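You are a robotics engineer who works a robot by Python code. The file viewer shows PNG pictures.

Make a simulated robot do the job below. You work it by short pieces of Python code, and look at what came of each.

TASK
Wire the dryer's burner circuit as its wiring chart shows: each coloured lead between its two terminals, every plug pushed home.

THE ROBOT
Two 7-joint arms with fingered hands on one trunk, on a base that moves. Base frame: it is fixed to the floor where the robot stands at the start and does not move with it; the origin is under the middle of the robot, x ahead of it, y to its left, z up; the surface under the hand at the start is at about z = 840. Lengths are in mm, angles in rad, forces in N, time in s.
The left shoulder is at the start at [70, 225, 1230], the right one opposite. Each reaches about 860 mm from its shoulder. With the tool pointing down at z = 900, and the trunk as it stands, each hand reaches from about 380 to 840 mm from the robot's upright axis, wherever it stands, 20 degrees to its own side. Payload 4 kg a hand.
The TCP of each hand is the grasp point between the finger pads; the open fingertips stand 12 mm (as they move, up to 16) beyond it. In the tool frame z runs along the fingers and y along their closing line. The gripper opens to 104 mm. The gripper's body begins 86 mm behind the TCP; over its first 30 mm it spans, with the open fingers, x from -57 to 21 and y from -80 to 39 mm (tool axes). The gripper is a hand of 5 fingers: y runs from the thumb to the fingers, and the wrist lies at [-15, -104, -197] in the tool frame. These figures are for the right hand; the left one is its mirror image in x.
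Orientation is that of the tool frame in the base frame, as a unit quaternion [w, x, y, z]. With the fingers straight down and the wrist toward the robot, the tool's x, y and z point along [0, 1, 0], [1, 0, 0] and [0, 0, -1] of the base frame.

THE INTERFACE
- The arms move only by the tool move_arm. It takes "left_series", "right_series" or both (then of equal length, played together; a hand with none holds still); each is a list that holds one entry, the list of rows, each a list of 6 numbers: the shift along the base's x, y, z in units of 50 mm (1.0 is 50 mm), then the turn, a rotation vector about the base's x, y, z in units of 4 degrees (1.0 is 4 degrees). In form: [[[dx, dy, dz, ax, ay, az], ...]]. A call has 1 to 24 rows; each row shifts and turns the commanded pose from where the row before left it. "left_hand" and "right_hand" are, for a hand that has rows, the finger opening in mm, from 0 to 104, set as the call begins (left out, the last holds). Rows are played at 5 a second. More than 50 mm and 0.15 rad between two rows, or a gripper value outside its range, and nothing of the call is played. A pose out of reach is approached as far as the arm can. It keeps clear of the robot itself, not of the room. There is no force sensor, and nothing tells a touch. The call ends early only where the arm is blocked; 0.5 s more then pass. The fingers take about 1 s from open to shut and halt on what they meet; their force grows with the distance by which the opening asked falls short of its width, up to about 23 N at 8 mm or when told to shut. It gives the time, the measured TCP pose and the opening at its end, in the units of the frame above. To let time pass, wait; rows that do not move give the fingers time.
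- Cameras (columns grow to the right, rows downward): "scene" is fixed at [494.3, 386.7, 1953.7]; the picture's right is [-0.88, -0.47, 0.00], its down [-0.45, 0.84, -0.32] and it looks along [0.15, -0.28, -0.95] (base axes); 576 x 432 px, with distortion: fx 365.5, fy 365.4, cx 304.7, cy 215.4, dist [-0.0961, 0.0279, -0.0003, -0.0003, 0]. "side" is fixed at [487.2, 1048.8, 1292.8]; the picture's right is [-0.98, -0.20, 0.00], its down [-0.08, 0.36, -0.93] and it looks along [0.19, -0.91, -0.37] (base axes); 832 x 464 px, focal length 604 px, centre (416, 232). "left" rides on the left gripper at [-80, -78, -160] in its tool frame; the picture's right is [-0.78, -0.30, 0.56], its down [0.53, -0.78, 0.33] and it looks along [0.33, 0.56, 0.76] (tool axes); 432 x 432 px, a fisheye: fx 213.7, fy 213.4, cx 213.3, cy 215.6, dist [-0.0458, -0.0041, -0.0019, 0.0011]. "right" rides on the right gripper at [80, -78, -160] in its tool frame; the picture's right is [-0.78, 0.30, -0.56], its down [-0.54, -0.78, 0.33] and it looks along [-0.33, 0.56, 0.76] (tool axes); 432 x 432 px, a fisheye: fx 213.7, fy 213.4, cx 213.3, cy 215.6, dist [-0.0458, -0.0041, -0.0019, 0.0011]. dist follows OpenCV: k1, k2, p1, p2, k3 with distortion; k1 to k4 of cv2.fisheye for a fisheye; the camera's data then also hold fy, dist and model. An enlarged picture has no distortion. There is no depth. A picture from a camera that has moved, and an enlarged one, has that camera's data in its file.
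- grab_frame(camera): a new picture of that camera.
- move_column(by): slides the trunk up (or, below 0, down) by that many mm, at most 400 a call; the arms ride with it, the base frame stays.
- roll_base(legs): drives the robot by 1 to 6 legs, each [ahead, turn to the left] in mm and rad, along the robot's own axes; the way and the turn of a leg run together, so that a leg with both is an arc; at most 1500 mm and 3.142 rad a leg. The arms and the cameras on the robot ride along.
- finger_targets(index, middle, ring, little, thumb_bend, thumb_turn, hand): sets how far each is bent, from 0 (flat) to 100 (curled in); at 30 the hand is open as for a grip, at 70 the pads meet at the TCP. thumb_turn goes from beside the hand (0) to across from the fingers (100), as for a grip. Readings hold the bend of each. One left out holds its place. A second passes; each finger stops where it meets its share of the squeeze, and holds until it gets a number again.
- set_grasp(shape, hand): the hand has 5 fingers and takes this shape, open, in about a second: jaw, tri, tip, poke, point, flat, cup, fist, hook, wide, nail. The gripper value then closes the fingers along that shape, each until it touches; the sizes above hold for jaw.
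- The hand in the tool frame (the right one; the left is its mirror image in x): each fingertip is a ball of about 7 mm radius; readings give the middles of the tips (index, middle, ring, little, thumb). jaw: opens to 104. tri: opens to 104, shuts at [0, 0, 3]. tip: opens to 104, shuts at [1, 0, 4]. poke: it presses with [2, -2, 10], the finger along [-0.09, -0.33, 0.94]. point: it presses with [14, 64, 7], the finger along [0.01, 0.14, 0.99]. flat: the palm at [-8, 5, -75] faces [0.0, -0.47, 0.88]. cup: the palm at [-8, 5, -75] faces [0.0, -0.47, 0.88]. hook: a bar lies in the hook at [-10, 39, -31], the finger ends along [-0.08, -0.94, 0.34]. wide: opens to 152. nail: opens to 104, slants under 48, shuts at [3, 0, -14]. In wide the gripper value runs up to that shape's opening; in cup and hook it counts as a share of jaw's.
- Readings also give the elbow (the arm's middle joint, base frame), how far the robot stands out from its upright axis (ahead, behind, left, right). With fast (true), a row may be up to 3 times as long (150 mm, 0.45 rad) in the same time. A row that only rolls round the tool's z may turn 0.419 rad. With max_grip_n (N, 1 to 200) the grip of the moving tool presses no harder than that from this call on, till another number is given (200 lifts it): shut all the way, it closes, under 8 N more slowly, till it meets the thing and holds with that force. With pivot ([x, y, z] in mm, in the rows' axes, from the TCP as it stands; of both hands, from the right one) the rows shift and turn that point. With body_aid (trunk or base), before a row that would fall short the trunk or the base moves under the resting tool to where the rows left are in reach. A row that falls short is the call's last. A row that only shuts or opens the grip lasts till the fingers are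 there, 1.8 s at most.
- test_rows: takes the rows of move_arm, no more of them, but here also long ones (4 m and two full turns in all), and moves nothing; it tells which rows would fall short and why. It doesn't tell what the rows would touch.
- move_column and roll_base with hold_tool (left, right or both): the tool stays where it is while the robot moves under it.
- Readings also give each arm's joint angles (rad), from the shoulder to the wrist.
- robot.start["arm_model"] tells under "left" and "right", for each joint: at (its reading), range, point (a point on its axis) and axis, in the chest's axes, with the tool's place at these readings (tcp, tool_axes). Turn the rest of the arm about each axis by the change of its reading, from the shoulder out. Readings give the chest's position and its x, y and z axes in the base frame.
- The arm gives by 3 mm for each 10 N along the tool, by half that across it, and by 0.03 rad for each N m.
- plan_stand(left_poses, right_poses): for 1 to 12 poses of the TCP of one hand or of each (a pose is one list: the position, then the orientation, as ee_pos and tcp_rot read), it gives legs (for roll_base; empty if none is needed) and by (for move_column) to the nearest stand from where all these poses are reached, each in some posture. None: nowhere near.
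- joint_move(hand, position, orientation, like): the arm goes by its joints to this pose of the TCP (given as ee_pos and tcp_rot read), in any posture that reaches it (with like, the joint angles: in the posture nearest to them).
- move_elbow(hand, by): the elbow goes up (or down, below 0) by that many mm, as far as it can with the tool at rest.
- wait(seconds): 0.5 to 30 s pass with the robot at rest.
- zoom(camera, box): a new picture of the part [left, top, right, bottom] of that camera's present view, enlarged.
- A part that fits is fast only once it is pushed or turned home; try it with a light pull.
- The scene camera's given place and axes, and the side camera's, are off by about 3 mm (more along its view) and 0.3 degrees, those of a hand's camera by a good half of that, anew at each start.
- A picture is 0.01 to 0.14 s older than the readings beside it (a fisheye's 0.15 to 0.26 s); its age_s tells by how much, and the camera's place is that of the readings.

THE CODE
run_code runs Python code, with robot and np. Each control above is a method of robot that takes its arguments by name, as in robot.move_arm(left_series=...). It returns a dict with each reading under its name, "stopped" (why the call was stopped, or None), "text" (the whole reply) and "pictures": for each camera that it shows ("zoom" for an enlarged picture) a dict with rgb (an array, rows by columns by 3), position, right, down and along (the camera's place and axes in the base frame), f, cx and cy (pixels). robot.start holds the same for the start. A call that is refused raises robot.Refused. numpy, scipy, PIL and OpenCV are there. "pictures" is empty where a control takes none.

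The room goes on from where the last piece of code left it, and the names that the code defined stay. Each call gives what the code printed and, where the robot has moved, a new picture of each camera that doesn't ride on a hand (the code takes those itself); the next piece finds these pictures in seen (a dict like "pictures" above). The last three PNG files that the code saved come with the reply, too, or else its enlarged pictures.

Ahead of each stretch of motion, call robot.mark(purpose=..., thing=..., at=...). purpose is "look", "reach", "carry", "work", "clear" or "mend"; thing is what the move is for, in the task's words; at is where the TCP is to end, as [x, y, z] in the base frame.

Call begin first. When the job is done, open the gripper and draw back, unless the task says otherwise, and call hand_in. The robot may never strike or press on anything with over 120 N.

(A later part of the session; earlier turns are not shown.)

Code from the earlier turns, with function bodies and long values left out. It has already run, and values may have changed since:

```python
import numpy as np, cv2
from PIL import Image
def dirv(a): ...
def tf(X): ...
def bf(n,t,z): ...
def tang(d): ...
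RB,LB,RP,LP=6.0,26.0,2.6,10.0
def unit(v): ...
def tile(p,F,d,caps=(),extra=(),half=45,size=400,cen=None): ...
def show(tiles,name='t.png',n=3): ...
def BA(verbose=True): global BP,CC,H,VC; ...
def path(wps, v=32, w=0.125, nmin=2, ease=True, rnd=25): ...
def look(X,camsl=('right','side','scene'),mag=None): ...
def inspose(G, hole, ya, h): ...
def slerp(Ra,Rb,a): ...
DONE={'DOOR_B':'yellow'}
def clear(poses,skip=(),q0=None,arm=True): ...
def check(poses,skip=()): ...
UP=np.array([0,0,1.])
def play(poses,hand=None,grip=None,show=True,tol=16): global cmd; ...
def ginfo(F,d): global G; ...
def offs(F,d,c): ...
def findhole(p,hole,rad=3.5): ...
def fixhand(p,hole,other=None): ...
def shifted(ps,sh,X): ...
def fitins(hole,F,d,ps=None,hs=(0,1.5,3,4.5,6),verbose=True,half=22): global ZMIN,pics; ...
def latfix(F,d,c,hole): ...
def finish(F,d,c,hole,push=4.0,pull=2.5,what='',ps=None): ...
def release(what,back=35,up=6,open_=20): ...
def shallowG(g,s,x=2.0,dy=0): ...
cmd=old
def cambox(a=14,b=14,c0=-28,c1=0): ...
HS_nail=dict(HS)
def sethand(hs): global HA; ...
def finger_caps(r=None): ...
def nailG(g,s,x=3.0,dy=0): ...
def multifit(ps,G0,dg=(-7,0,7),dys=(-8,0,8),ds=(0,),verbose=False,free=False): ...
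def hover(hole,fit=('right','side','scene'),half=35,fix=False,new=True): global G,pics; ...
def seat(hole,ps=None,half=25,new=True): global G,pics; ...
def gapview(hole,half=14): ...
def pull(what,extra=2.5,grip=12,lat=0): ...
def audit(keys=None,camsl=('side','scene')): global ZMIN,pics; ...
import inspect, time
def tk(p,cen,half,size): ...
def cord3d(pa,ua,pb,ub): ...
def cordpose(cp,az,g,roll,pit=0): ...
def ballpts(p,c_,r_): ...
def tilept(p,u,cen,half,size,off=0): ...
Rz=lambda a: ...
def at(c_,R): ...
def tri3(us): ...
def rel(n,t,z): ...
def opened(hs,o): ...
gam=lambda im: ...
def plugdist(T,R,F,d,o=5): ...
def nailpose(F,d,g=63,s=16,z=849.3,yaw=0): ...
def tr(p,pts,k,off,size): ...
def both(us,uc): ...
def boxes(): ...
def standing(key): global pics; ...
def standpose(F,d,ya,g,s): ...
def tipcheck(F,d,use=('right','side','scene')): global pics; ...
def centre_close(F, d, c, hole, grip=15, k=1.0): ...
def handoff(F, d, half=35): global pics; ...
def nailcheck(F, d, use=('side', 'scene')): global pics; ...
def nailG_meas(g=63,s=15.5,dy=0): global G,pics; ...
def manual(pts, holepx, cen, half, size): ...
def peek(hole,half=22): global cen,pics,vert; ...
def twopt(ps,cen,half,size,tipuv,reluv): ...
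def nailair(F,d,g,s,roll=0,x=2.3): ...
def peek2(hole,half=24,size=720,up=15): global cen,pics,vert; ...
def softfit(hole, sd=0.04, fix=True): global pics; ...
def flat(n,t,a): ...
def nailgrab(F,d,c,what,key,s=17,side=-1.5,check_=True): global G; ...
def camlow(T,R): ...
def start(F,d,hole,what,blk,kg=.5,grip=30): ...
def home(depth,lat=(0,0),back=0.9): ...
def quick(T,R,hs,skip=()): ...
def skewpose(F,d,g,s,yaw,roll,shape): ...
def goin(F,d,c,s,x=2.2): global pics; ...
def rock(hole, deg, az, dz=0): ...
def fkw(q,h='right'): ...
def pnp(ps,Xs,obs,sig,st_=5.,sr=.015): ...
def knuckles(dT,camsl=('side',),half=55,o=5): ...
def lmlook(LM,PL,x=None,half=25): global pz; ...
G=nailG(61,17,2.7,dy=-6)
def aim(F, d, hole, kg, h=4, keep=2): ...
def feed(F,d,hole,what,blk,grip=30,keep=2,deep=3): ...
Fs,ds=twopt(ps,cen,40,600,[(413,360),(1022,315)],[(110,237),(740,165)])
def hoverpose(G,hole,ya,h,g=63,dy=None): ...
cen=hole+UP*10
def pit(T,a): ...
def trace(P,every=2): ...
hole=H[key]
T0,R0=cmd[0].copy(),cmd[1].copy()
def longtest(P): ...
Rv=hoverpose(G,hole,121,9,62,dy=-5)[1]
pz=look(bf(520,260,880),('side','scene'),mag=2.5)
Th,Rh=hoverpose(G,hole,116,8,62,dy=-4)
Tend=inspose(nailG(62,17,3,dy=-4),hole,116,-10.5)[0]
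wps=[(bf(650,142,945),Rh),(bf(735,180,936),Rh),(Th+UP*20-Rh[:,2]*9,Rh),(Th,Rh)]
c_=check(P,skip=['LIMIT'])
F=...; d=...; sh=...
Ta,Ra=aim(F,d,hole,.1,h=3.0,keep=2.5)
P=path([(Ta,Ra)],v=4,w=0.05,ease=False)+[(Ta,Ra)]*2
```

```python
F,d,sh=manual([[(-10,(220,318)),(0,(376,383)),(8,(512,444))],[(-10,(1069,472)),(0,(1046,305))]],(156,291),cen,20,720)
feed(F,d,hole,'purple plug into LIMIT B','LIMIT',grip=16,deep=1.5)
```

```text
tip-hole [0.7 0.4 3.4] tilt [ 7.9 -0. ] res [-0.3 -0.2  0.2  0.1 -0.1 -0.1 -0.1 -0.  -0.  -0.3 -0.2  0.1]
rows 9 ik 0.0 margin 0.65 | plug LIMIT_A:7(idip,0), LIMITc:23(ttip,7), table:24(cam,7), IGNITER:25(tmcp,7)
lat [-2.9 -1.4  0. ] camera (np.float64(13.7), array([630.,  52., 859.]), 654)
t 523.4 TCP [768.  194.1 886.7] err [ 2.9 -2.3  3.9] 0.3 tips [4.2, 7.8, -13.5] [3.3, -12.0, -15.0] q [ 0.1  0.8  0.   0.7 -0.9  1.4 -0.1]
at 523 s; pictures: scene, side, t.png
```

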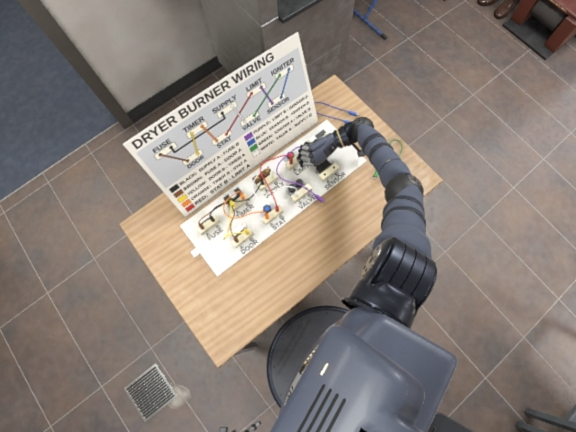

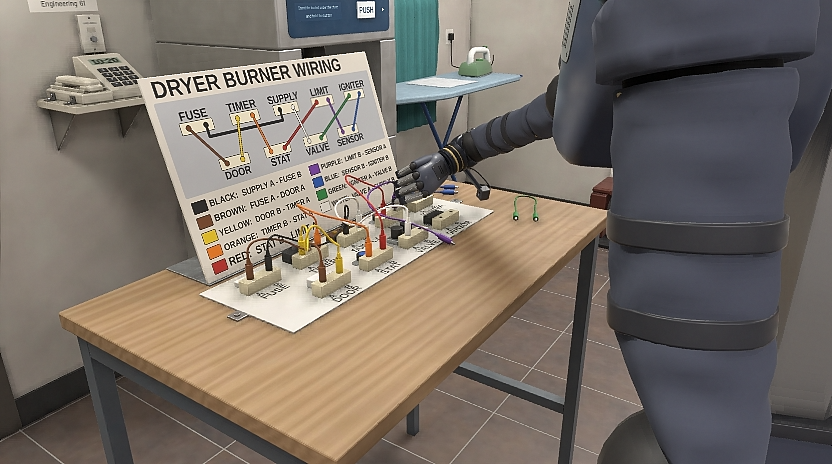

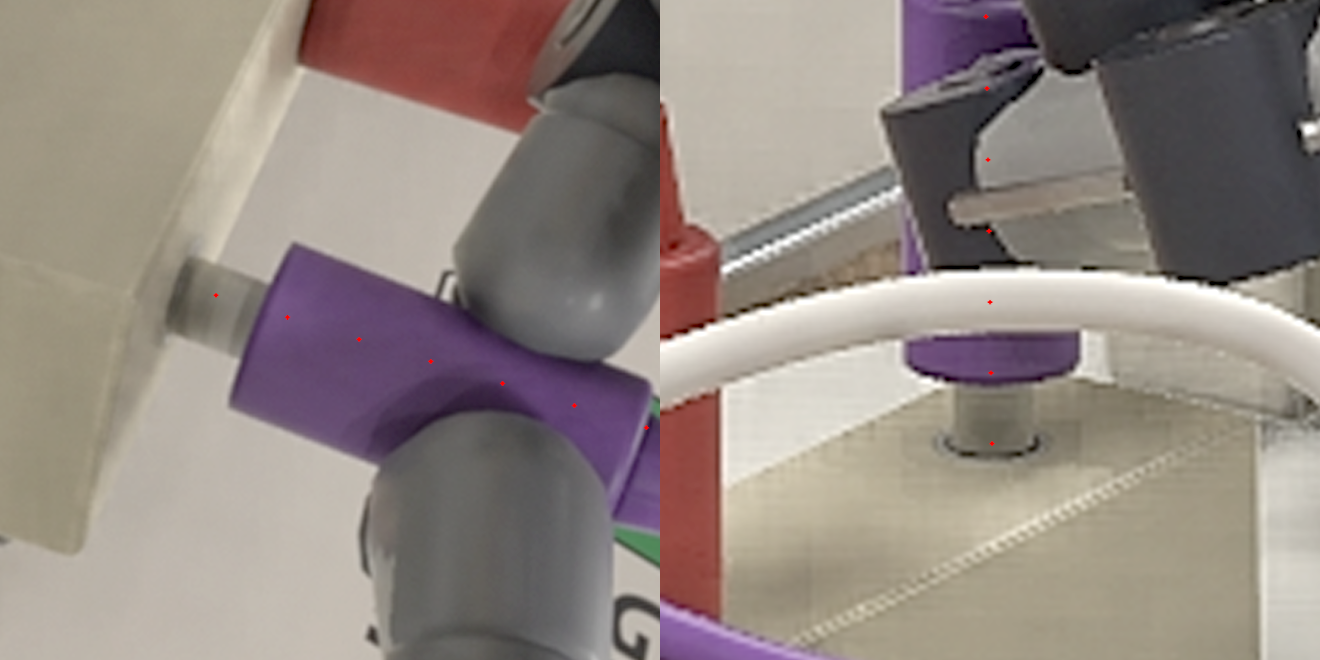

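```python
def press(depth,deg=0,az=0,back=.6):
    Tn,Rn=rock(hole,deg,az); f=Rn[:,2].copy(); f[2]=0; Tn=Tn-unit(f)*back; print('camera',camlow(Tn-UP*depth,Rn))
    play([(Tn-UP*depth*a,Rn) for a in(0,.16,.38,.6,.81,1,1,1)],hand=0,grip=30); time.sleep(.6); peek(hole)
press(9,2.3,135)
```

```text
camera (np.float64(10.1), array([630.,  52., 855.]), 653)
t 525.1 TCP [765.6 195.2 880.7] err [ 1.6 -1.4  6.8] 0.3 tips [3.9, 7.6, -13.0] [1.2, -12.3, -15.4] q [ 0.1  0.8  0.1  0.7 -0.9  1.4 -0.1]
at 525 s; pictures: scene, side, t.png
```

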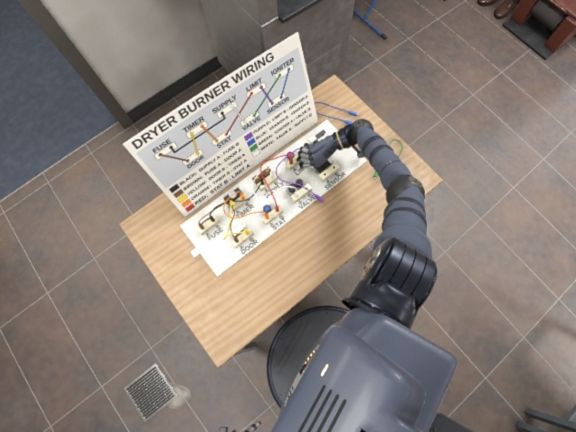

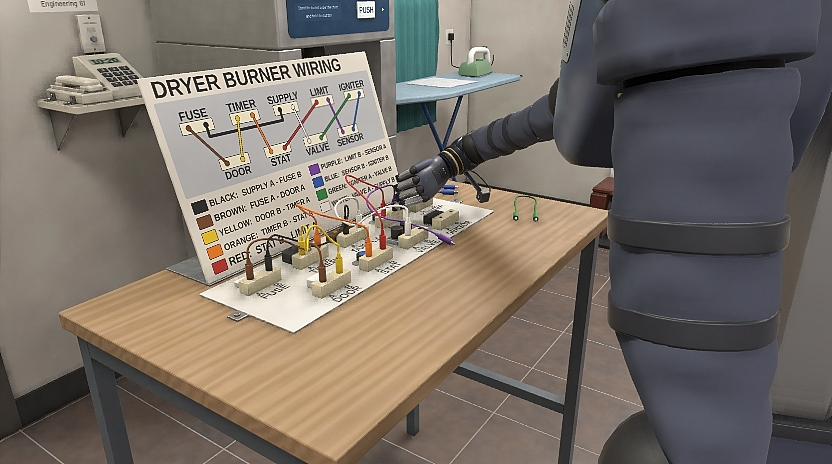

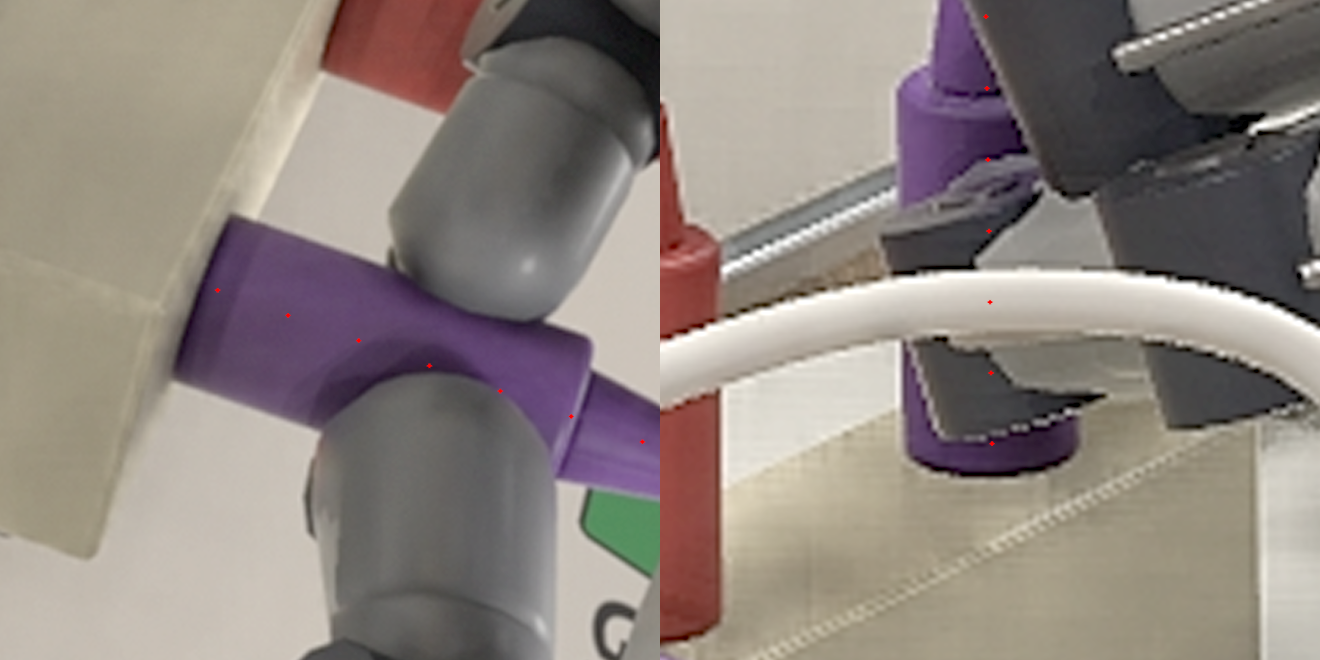

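```python
T1=cmd[0]-UP*.8; play([(T1,cmd[1])]*2)
pull('purple plug in LIMIT B',extra=-1.2,grip=14); peek(hole)
pz=look(bf(700,220,890),('side','scene'),mag=3.5)
Image.fromarray(pz[0]['rgb']).save('b.png'); Image.fromarray(pz[1]['rgb']).save('c.png')
```

```text
t 525.6 TCP [765.6 195.2 880.7] err [ 1.6 -1.4  7.6] 0.3 tips [3.9, 7.6, -13.0] [1.2, -12.3, -15.4] q [ 0.1  0.8  0.1  0.7 -0.9  1.4 -0.1]
t 527.0 TCP [765.3 194.5 880.4] err [ 1.2 -2.1  0.1] 0.4 tips [3.9, 7.6, -13.0] [4.2, -11.0, -14.1] q [ 0.1  0.8  0.1  0.7 -0.9  1.4 -0.1]
at 527 s; pictures: scene, side, t.png, b.png, c.png
```

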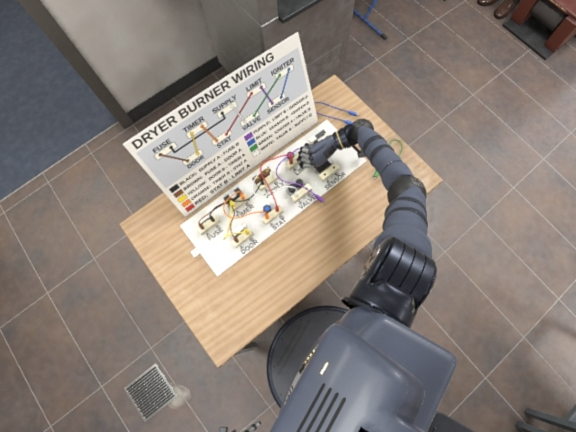

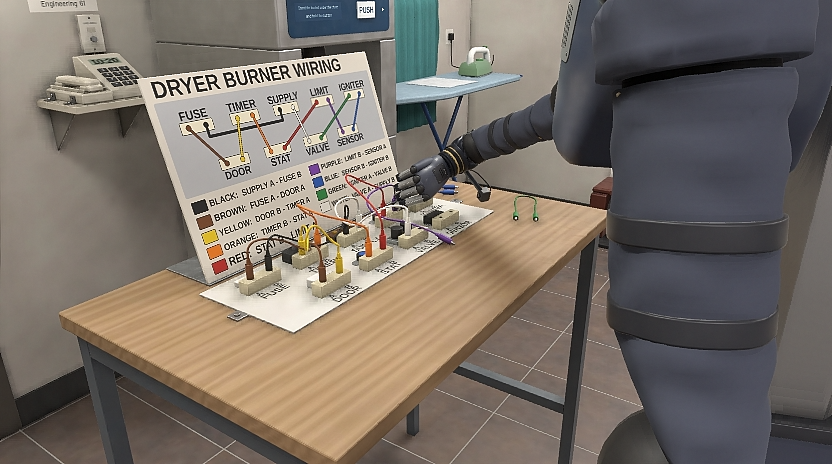

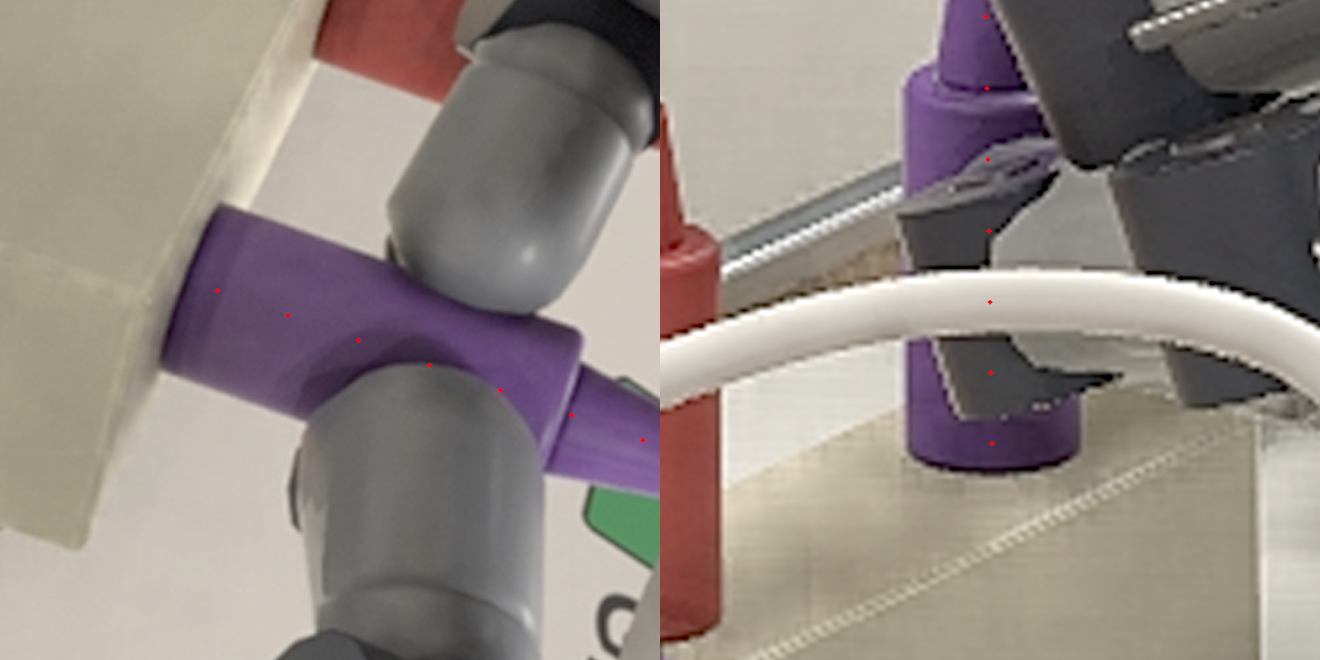

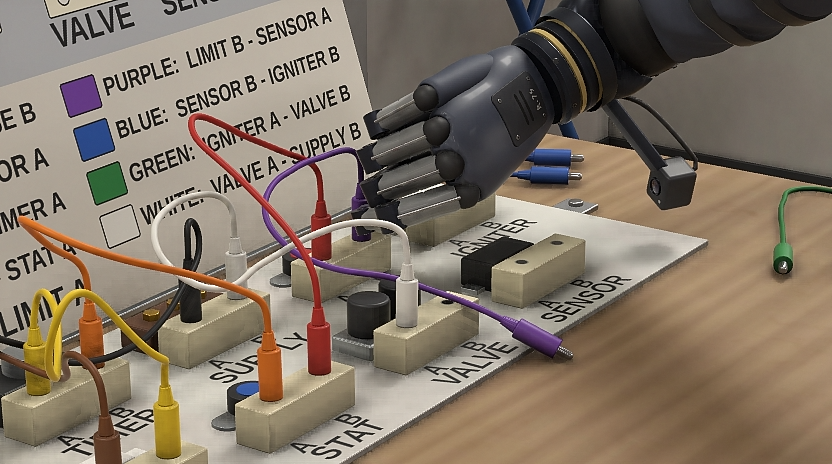

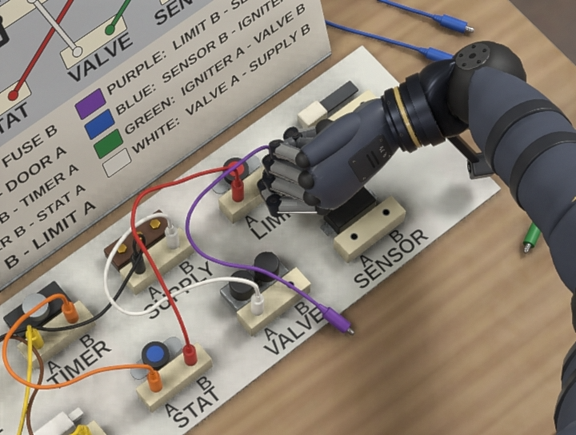

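```python
DONE['LIMIT_B']=1
Tr=release('purple plug in LIMIT B',back=36,up=12,open_=18)
P=path([(cmd[0]-cmd[1][:,2]*13+UP*2,cmd[1]),(Tr,cmd[1])],v=16,rnd=8); check(P,skip=['LIMIT','plug LIMIT_B']); play(P); time.sleep(.6)
cen=bf(598,238,858); ps=look(cen,('side','scene')); show([tile(p,None,None,half=40,size=600,cen=cen) for p in ps],'b.png')
audit(['LIMIT_B','LIMIT_A'])
```

```text
t 527.9 TCP [765.1 191.5 881.4] err [ 0.3 -3.8  1. ] 0.4 tips [3.8, 14.6, -13.0] [3.3, -16.9, -13.9] q [ 0.1  0.8  0.1  0.7 -0.9  1.4 -0.1]
rows 5 ik 0.0 margin 0.69 | plug LIMIT_A:16(idip,0), table:25(cam,0), LIMITc:27(ttip,0), VALVEc:27(ipip,0)
t 529.3 TCP [737.5 180.2 909.7] err [ 1.7 -0.9  1.3] 0.5 tips [2.9, 16.9, -13.8] [2.1, -17.5, -15.3] q [-0.2  0.9  0.2  0.9 -0.8  1.3 -0. ]
LIMIT_B front-hole [ 0.12 -0.11 -0.08] tilt(n,t) [-0.8  0. ] sh [0. 0.] scores [(74, -0.1), (74, -0.1)]
LIMIT_A front-hole [ 0.07 -0.31 -0.12] tilt(n,t) [-1.1  0.3] sh [0. 0.] scores [(66, -0.1), (66, -0.2)]
at 529 s; pictures: scene, side, b.png, t.png
```

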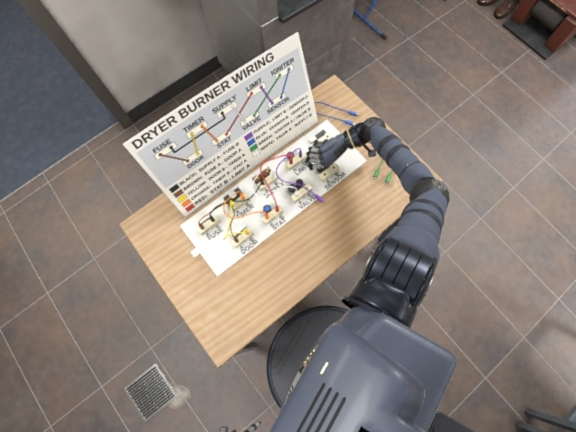

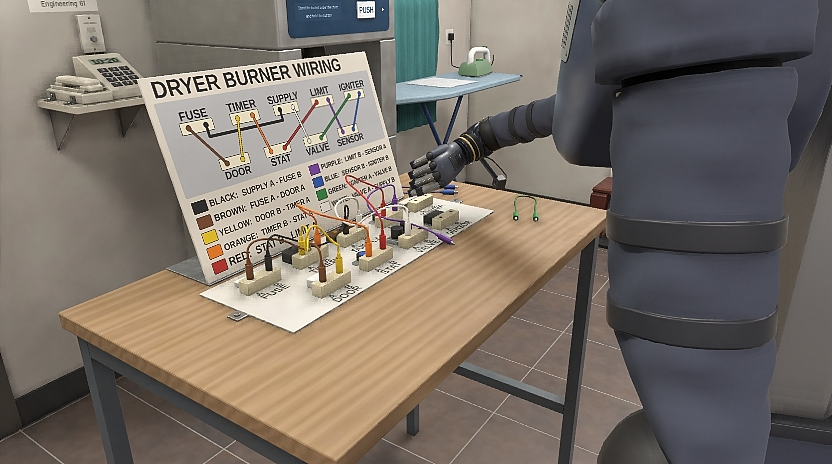

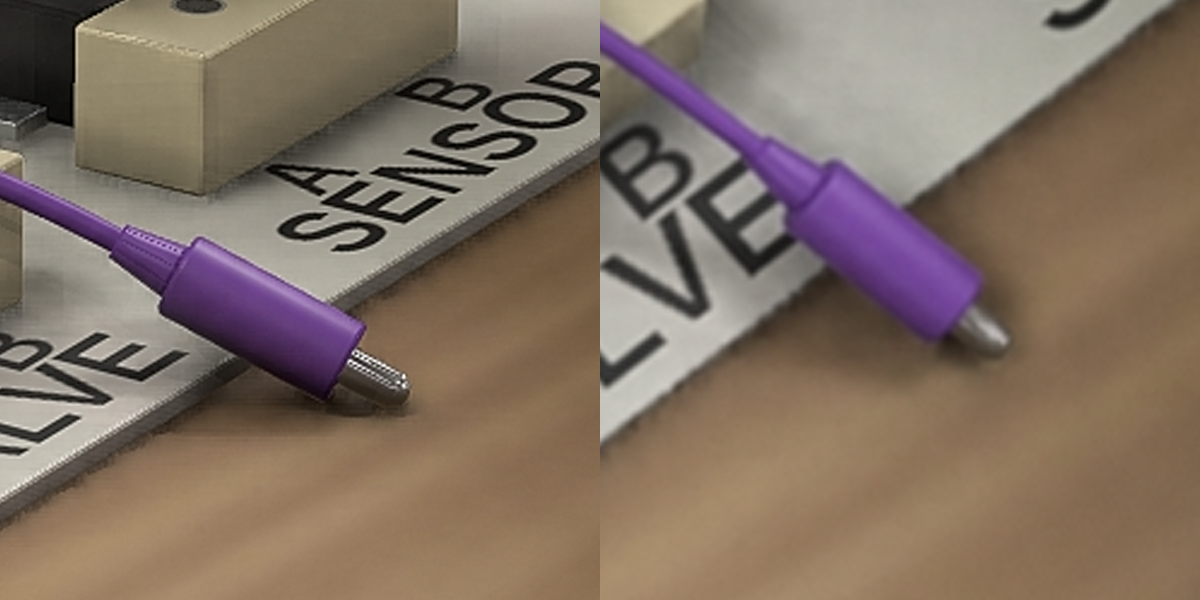

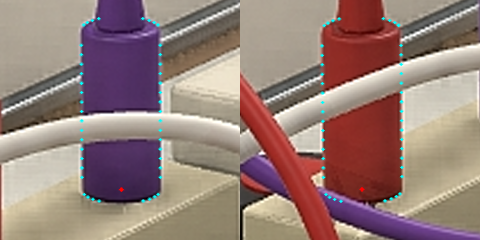

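```python
Fs,ds=twopt(ps,cen,40,600,[(410,394),(1005,352)],[(118,243),(755,150)])
show([tile(p,Fs,ds,half=40,size=500,cen=cen) for p in ps],'b.png')
def search(Fs,ds,gs=(59,62,65),ss=(17,18.5),yaws=(-12,-8,-4,0,6),rolls=(-6,-3,0,3,6),k=4):
    res=[]
    for g in gs:
      for s in ss:
        for yaw in yaws:
          for roll in rolls:
            T_,R_=skewpose(Fs,ds,g,s,yaw,roll,'nail'); w=quick(T_,R_,opened(HS_nail,5)); res.append((float(round(w[0],1)),g,s,yaw,roll,w[1],w[2],round(tang(R_[:,1]))))
    res.sort(key=lambda a:-a[0])
    for g in gs:
        for a in [a for a in res if a[1]==g][:k]: print(a)
search(Fs,ds)
```

```text
Traceback (most recent call last):
  File "code284", line 1, in <module>
    Fs,ds=twopt(ps,cen,40,600,[(410,394),(1005,352)],[(118,243),(755,150)])
          ~~~~~^^^^^^^^^^^^^^^^^^^^^^^^^^^^^^^^^^^^^^^^^^^^^^^^^^^^^^^^^^^^
  File "code189", line 2, in twopt
    A_=tri([(C(p),tilept(p,u,cen,half,size,size*i)) for i,(p,u) in enumerate(zip(ps,tipuv))])[0]; B_=tri([(C(p),tilept(p,u,cen,half,size,size*i)) for i,(p,u) in enumerate(zip(ps,reluv))])[0]
       ~~~^^^^^^^^^^^^^^^^^^^^^^^^^^^^^^^^^^^^^^^^^^^^^^^^^^^^^^^^^^^^^^^^^^^^^^^^^^^^^^^^^^^
  File "code4", line 32, in tri
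    o,d=ray(p,uv);M=np.eye(3)-np.outer(d,d);A+=M;b+=M@o;rs.append((o,M))
        ~~~^^^^^^
TypeError: 'numpy.ndarray' object is not callable
at 529 s; pictures: none, as the robot has not moved
```

```python
import linecache,re,ast
keys=[k_ for k_ in linecache.cache if k_.startswith('code')]; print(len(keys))
defs={}
for k_ in sorted(keys,key=lambda a:int(a[4:]) if a[4:].isdigit() else 0):
    src=''.join(linecache.getlines(k_))
    try: tree=ast.parse(src)
    except Exception: continue
    for nd in tree.body:
        if isinstance(nd,ast.FunctionDef): defs.setdefault(nd.name,[]).append((k_,ast.get_source_segment(src,nd)))
bad=[n_ for n_ in defs if not callable(globals().get(n_))]; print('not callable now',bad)
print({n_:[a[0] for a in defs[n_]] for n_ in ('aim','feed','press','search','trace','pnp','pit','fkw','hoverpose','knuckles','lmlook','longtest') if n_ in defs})
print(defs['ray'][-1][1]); exec(defs['ray'][-1][1],globals())
```

```text
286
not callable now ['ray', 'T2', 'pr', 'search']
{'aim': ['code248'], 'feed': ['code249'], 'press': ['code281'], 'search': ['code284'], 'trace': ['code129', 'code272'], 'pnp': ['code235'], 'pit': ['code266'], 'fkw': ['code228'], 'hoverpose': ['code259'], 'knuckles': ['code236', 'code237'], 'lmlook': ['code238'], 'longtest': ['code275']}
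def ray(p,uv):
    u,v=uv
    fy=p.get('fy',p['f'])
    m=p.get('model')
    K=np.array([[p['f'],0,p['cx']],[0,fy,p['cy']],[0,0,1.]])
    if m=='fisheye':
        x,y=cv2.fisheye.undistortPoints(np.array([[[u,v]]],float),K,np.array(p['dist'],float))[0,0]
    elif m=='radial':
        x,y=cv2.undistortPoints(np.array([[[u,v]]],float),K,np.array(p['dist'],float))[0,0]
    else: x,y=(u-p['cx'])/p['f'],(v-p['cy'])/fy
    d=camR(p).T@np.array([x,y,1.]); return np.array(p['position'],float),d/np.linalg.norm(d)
at 529 s; pictures: none, as the robot has not moved
```

```python
for nm in ('T2','pr','trace'):
    print(nm,[n_ for n_,v in defs.items() if re.search(r'\b'+nm+r'\(',v[-1][1]) and n_!=nm])
Fs,ds=twopt(ps,cen,40,600,[(410,394),(1005,352)],[(118,243),(755,150)])
show([tile(p,Fs,ds,half=40,size=500,cen=cen) for p in ps],'b.png')
exec(defs['search'][-1][1],globals())
search(Fs,ds)
```

```text
T2 []
pr []
trace ['pr']
plug [595.6 230.1 846.7] -162.8 -24.0 [60, 63] 0.03
(1.7, 59, 17, -12, 0, 'VALVE', 'rpip-rdip', 96)
(1.6, 59, 18.5, -12, -3, 'VALVE', 'rdip', 97)
(1.5, 59, 17, -12, -3, 'floor', 'tip', 97)
(1.4, 59, 18.5, -8, -3, 'plug VALVE_A', 'lpip-lmcp', 101)
(3.2, 62, 17, -12, 0, 'floor', 'tip', 96)
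(2.9, 62, 18.5, -12, 0, 'VALVE', 'rpip', 96)
(2.5, 62, 17, -8, -3, 'floor', 'tip', 101)
(2.4, 62, 17, -12, 3, 'VALVE', 'rpip', 95)
(4.1, 65, 17, -12, 3, 'VALVE', 'rpip', 95)
(3.9, 65, 18.5, -12, 0, 'floor', 'tip', 96)
(3.5, 65, 18.5, -12, 3, 'VALVE', 'rpip', 95)
(3.3, 65, 17, -12, 0, 'floor', 'tip', 96)
at 529 s; pictures: b.png
```

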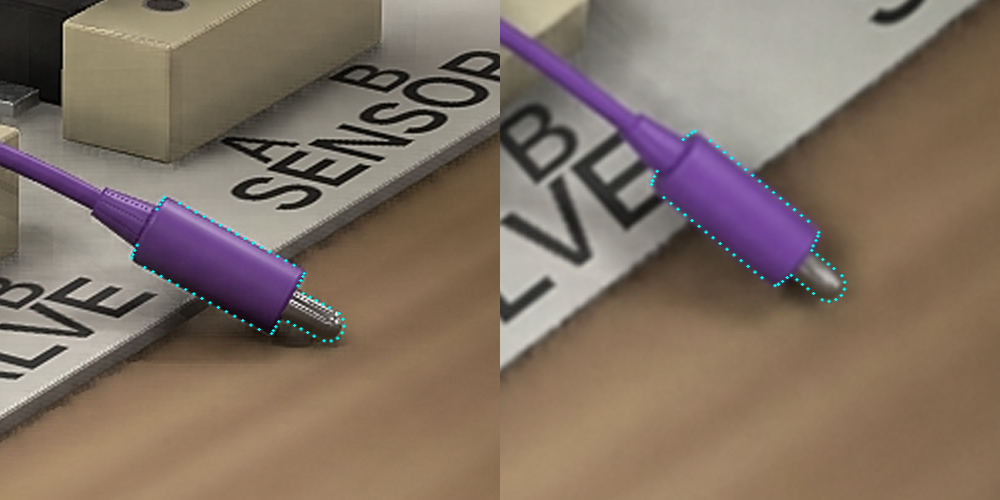

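```python
Tp,Rp=skewpose(Fs,ds,65,17.5,-11,1.5,'nail'); print(quick(Tp,Rp,opened(HS_nail,5)))
R0=cmd[1].copy()
wps=[(bf(680,180,925),slerp(R0,Rp,.25)),(bf(606,218,902),slerp(R0,Rp,.9)),(Tp+UP*26-dirv(0)*3,Rp),(Tp+UP*13,Rp)]
P=path(wps,v=26,w=0.13,rnd=18); P+=[P[-1]]; c_=check(P); assert c_>3
robot.mark(purpose='reach',thing='second purple plug',at=list(Tp))
play(P,hand=20); time.sleep(.6)
c=nailcheck(Fs,ds); offs(Fs,ds,c)
```

```text
(np.float64(4.14559489687565), 'floor', 'ttip')
rows 13 ik 0.0 margin 0.6 | plug VALVE_A:8(lpip,11), VALVE:15(rpip,11), VALVEc:21(lpip,11), table:22(tip,11)
t 532.1 TCP [614.3 237.4 855.5] err [2.2 1.4 1. ] 0.3 tips [3.0, 18.3, -13.7] [3.0, -17.7, -15.2] q [-0.2  1.2 -0.3  1.4 -1.1  1.1  1.3]
tip shift [ 0.2 -1.8  1. ] [-1.5  0. ] edges 50
outward 15.1 y 0.6 s 25.4
at 532 s; pictures: scene, side, t.png
```

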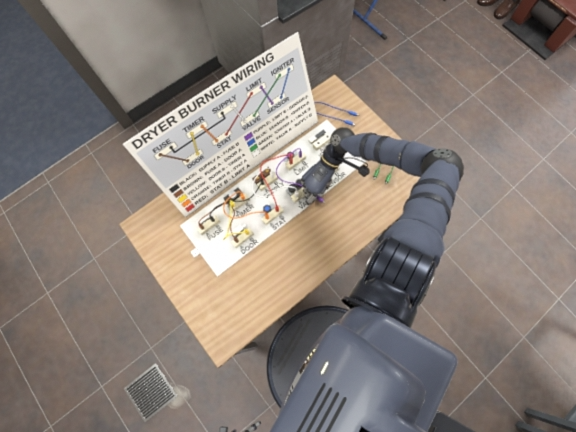

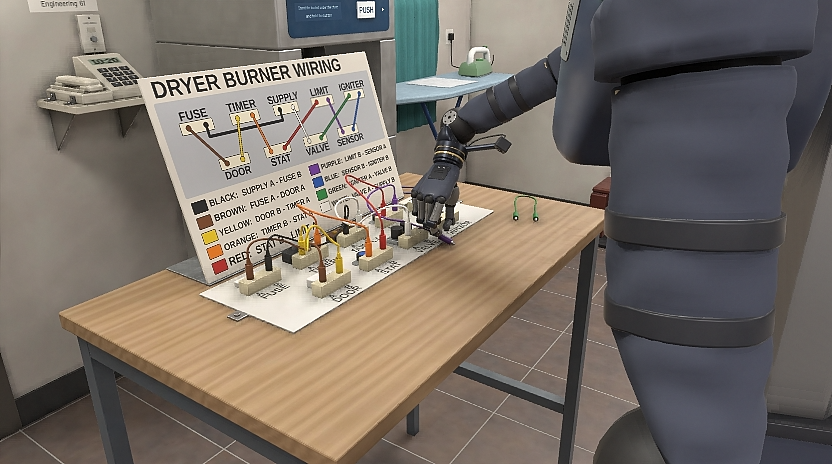

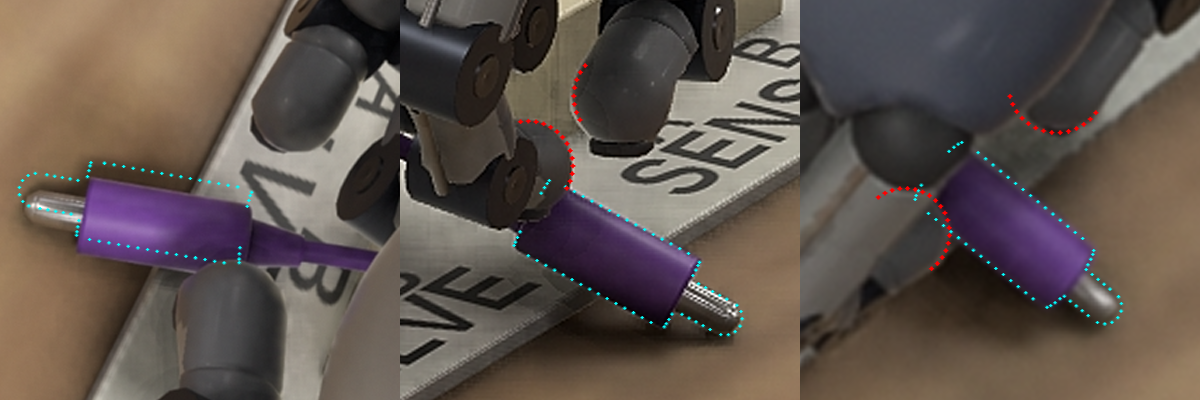

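```python
Fs2,ds2,c=goin(Fs,ds,c,17.8,x=2.2)
```

```text
t 533.1 TCP [611.6 235.4 841.1] err [ 1.1 -0.5  1.7] 0.2 tips [3.0, 18.3, -13.7] [3.0, -17.7, -15.2] q [-0.1  1.2 -0.3  1.3 -1.1  1.1  1.3]
[595.5 230.1 846.6] -162.9 -24.2
gamma 64.8 dy -10.8 s 16.7 outward 2.4 tip dist 36.0
tip shift [-0.8 -0.   1.2] [-1.3  0.2] edges 40
outward 3.8 y -0.5 s 16.5
at 533 s; pictures: scene, side, t.png
```

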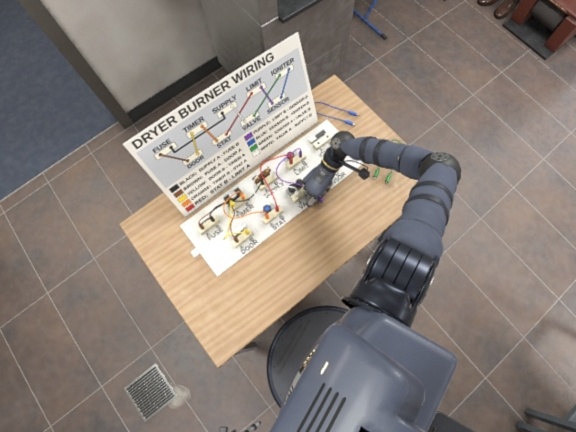

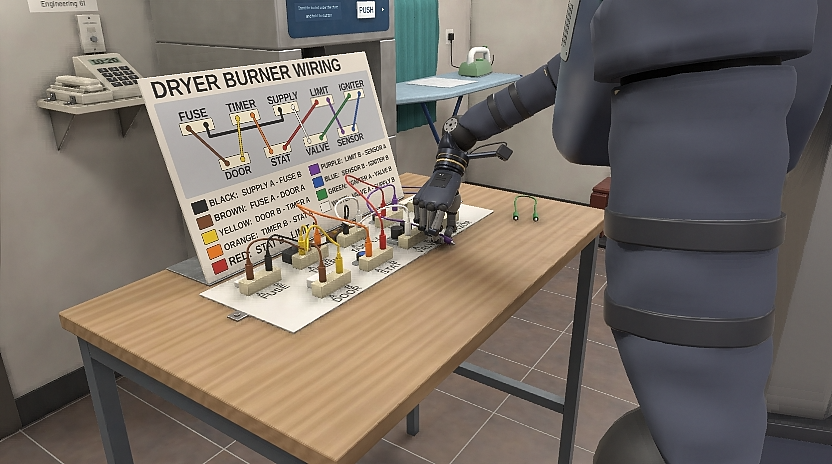

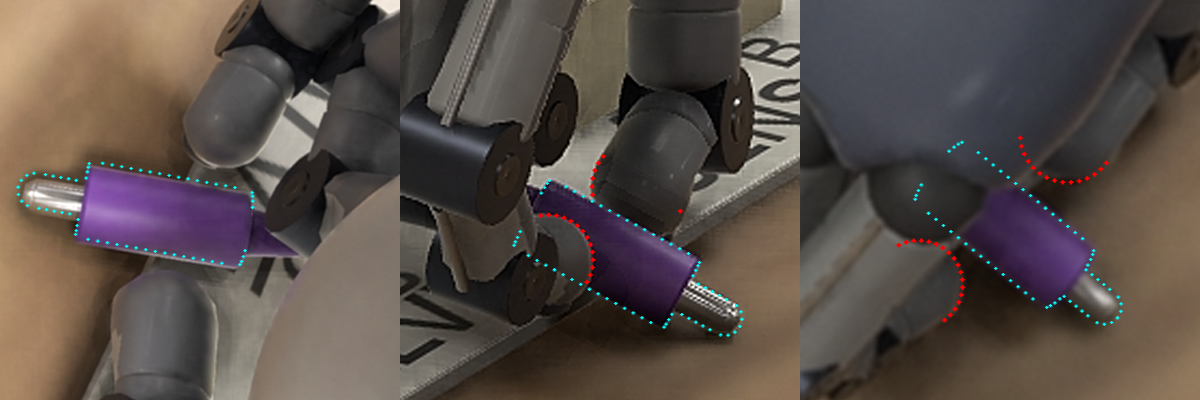

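```python
key='SENSOR_A'; hole=H[key]; Rp=cmd[1].copy(); dt=Rp.T@Fs2*0+Rp.T@ds2; outw=Rp@unit(np.array([-dt[2],0,dt[0]])); Tg=cmd[0]+outw*1.5-ds2*.6
play([(Tg,Rp)]*5,hand=0,grip=6)
robot.mark(purpose='carry',thing='second purple plug to SENSOR A',at=list(hole+UP*25))
play([(Tg+UP*z-dirv(0)*z*.15,Rp) for z in(5,13,22,28,28)],hand=0,grip=16); time.sleep(.6)
F,d=nailG_meas(66,17,-7)
for ya in (80,90,100,110):
    T2_,R2=inspose(nailG(62,17,3,dy=-4),hole,ya,-10.5); print(ya,camlow(T2_,R2)); clear([(T2_,R2)],skip=['SENSOR'],q0=np.array([-.3,.8,0,1.2,0,.4,-.7]))
```

```text
t 534.6 TCP [613.  235.  839.9] err [ 1.4 -1.2  1.6] 0.2 tips [4.3, 10.2, -14.1] [3.7, -13.0, -16.0] q [-0.1  1.2 -0.3  1.3 -1.1  1.1  1.3]
t 536.0 TCP [610.4 236.9 868.6] err [3.  0.7 2.3] 0.2 tips [4.6, 9.5, -13.6] [3.9, -11.0, -15.3] q [-0.2  1.2 -0.3  1.4 -1.   1.1  1.3]
score 73 gamma 67.6 dy -6.3 s 17.9 outward 1.5 tip dist 20.5
(array([19.98, -4.14, -6.35]), array([ 0.92, -0.11,  0.38])) [1.19 1.49]
80 (np.float64(21.3), array([473., 133., 862.]), 484)
rows 1 ik 0.0 margin 0.36 | table:22(cam,0), SENSORc:23(itip,0), VALVE:26(ipip,0), VALVEc:38(idip,0)
90 (np.float64(21.3), array([482., 102., 862.]), 497)
rows 1 ik 0.0 margin 0.39 | table:22(cam,0), SENSORc:23(ttip,0), VALVE:29(idip,0), VALVEc:41(idip,0)
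100 (np.float64(21.3), array([496.,  73., 862.]), 515)
rows 1 ik 0.0 margin 0.49 | SENSORc:21(tip,0), table:22(cam,0), VALVE:30(idip,0), VALVEc:45(idip,0)
110 (np.float64(21.3), array([516.,  47., 862.]), 538)
rows 1 ik 0.0 margin 0.7 | SENSORc:18(tip,0), table:22(cam,0), VALVE:33(idip,0), VALVEc:50(idip,0)
at 536 s; pictures: scene, side, t.png
```

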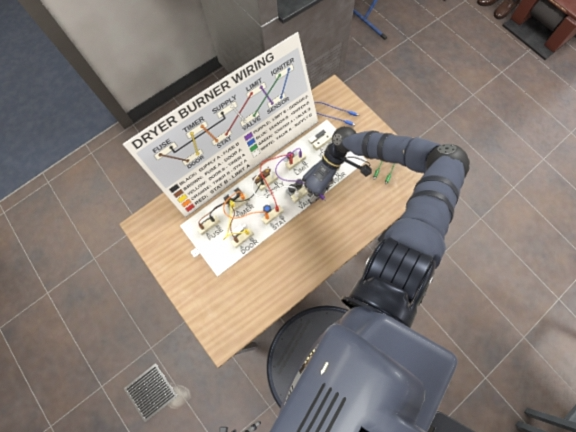

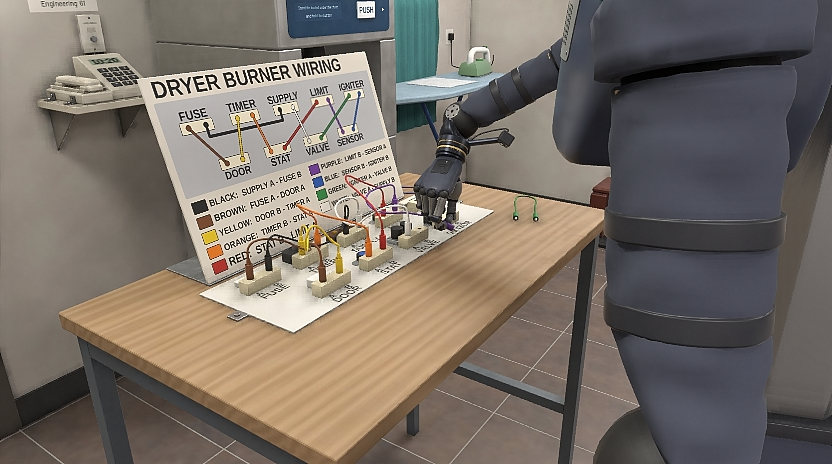

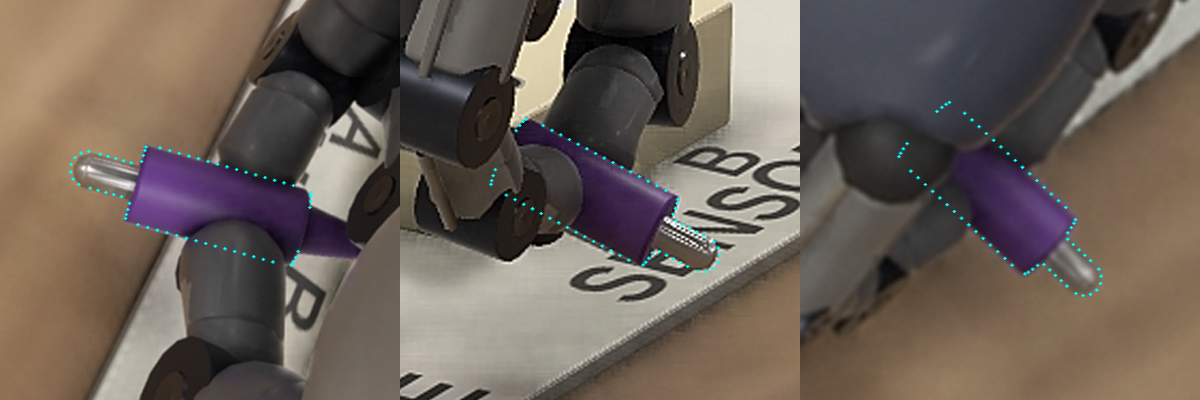

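```python
Th,Rh=hoverpose(G,hole,98,7,62.5,dy=-4.5); R0=cmd[1].copy()
wps=[(bf(604,215,902),slerp(R0,Rh,.35)),(bf(632,182,918),slerp(R0,Rh,.85)),(Th+UP*15-Rh[:,2]*8,Rh),(Th,Rh)]
P=path(wps,v=20,w=0.12,rnd=14); P+=[P[-1]]*2; c_=check(P,skip=['SENSOR']); assert c_>3
print(np.array([tf(T_+R_@(G[0]+LP*G[1])) for T_,R_ in P]).round())
play(P); time.sleep(.6); peek2(hole,half=22,up=12)
pz=look(bf(700,220,890),('side','scene'),mag=3.5)
Image.fromarray(pz[0]['rgb']).save('b.png'); Image.fromarray(pz[1]['rgb']).save('c.png')
```

```text
rows 15 ik 0.0 margin 0.85 | plug VALVE_A:17(lpip,0), VALVE:35(rpip,0), SENSORc:35(tip,12), table:38(cam,12)
[[578. 224. 873.]
 [578. 219. 880.]
 [577. 213. 886.]
 [578. 207. 892.]
 [583. 201. 894.]
 [590. 195. 894.]
 [597. 189. 894.]
 [604. 183. 895.]
 [614. 177. 895.]
 [630. 173. 895.]
 [647. 170. 890.]
 [654. 170. 880.]
 [656. 170. 874.]
 [656. 170. 874.]
 [656. 170. 874.]]
t 539.1 TCP [675.1 177.  902. ] err [3.9 1.1 2.6] 0.3 tips [4.6, 9.5, -13.6] [3.9, -11.0, -15.3] q [-0.6  0.7  0.5  1.4 -0.9  1.   0.2]
at 539 s; pictures: scene, side, u.png, b.png, c.png
```

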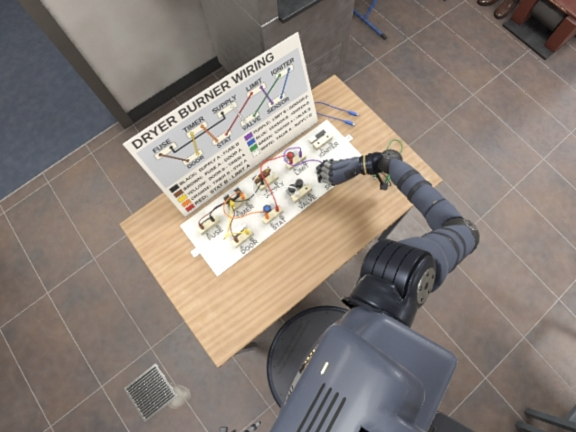

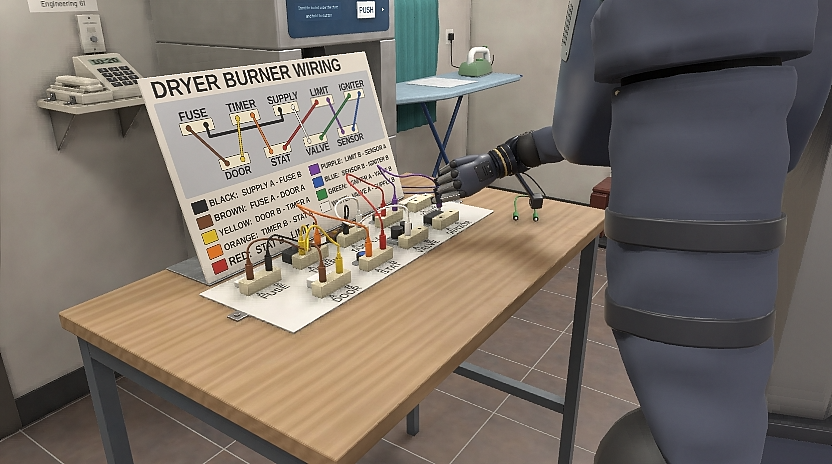

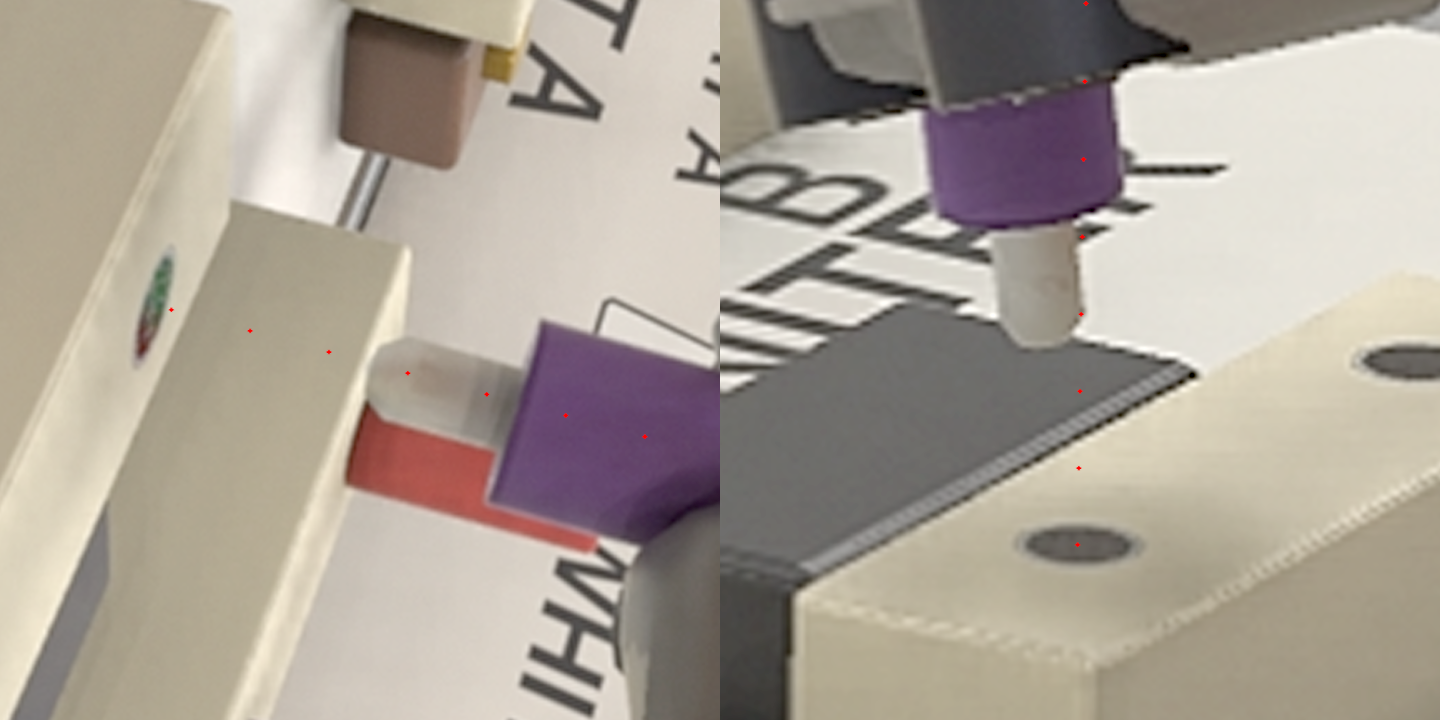

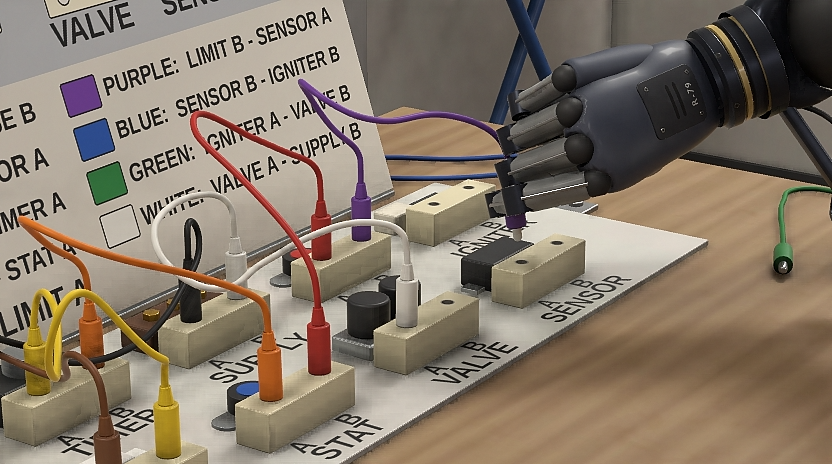

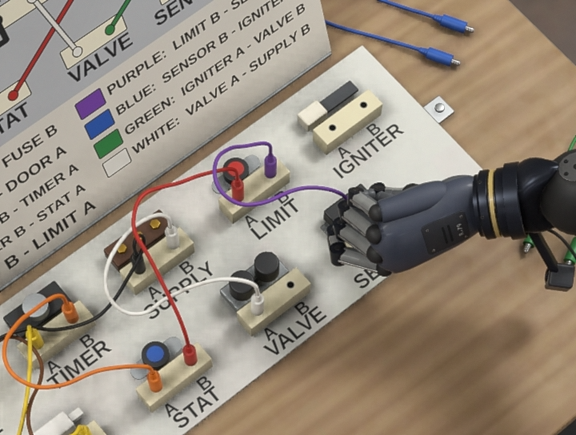

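```python
F,d,sh=manual([[(-10,(370,372)),(0,(518,411)),(8,(648,448))],[(-10,(1042,347)),(0,(1029,200)),(5,(1021,122))]],(155,306),cen,22,720); print(sh); ginfo(F,d)
Ta,Ra=aim(F,d,hole,.15,h=3.0,keep=2.5); print(camlow(Ta-UP*14,Ra))
P=path([(Ta,Ra)],v=4,w=0.05,ease=False)+[(Ta,Ra)]*2; check(P,skip=['SENSOR']); play(P); time.sleep(.6); peek2(hole,half=20,up=10)
```

```text
tip-hole [ 2.2  1.  12.9] tilt [4.6 2.9] res [-0.6 -0.3 -0.1 -0.1 -0.4 -0.3 -0.1 -0.2 -0.1 -0.6  0.  -0.6 -0.2 -0. ]
[-0.97 -0.2 ]
gamma 67.2 dy -6.5 s 14.9 outward -0.6 tip dist 20.5
(np.float64(8.7), array([475.,  61., 850.]), 514)
rows 5 ik 0.0 margin 0.64 | table:23(cam,2), SENSORc:26(tip,2), VALVE:36(idip,2), VALVEc:46(idip,2)
t 540.3 TCP [672.2 174.5 892.5] err [3.3 0.3 2.7] 0.2 tips [4.6, 9.5, -13.6] [3.9, -11.0, -15.3] q [-0.5  0.7  0.5  1.3 -0.8  1.1  0.1]
at 540 s; pictures: scene, side, u.png
```

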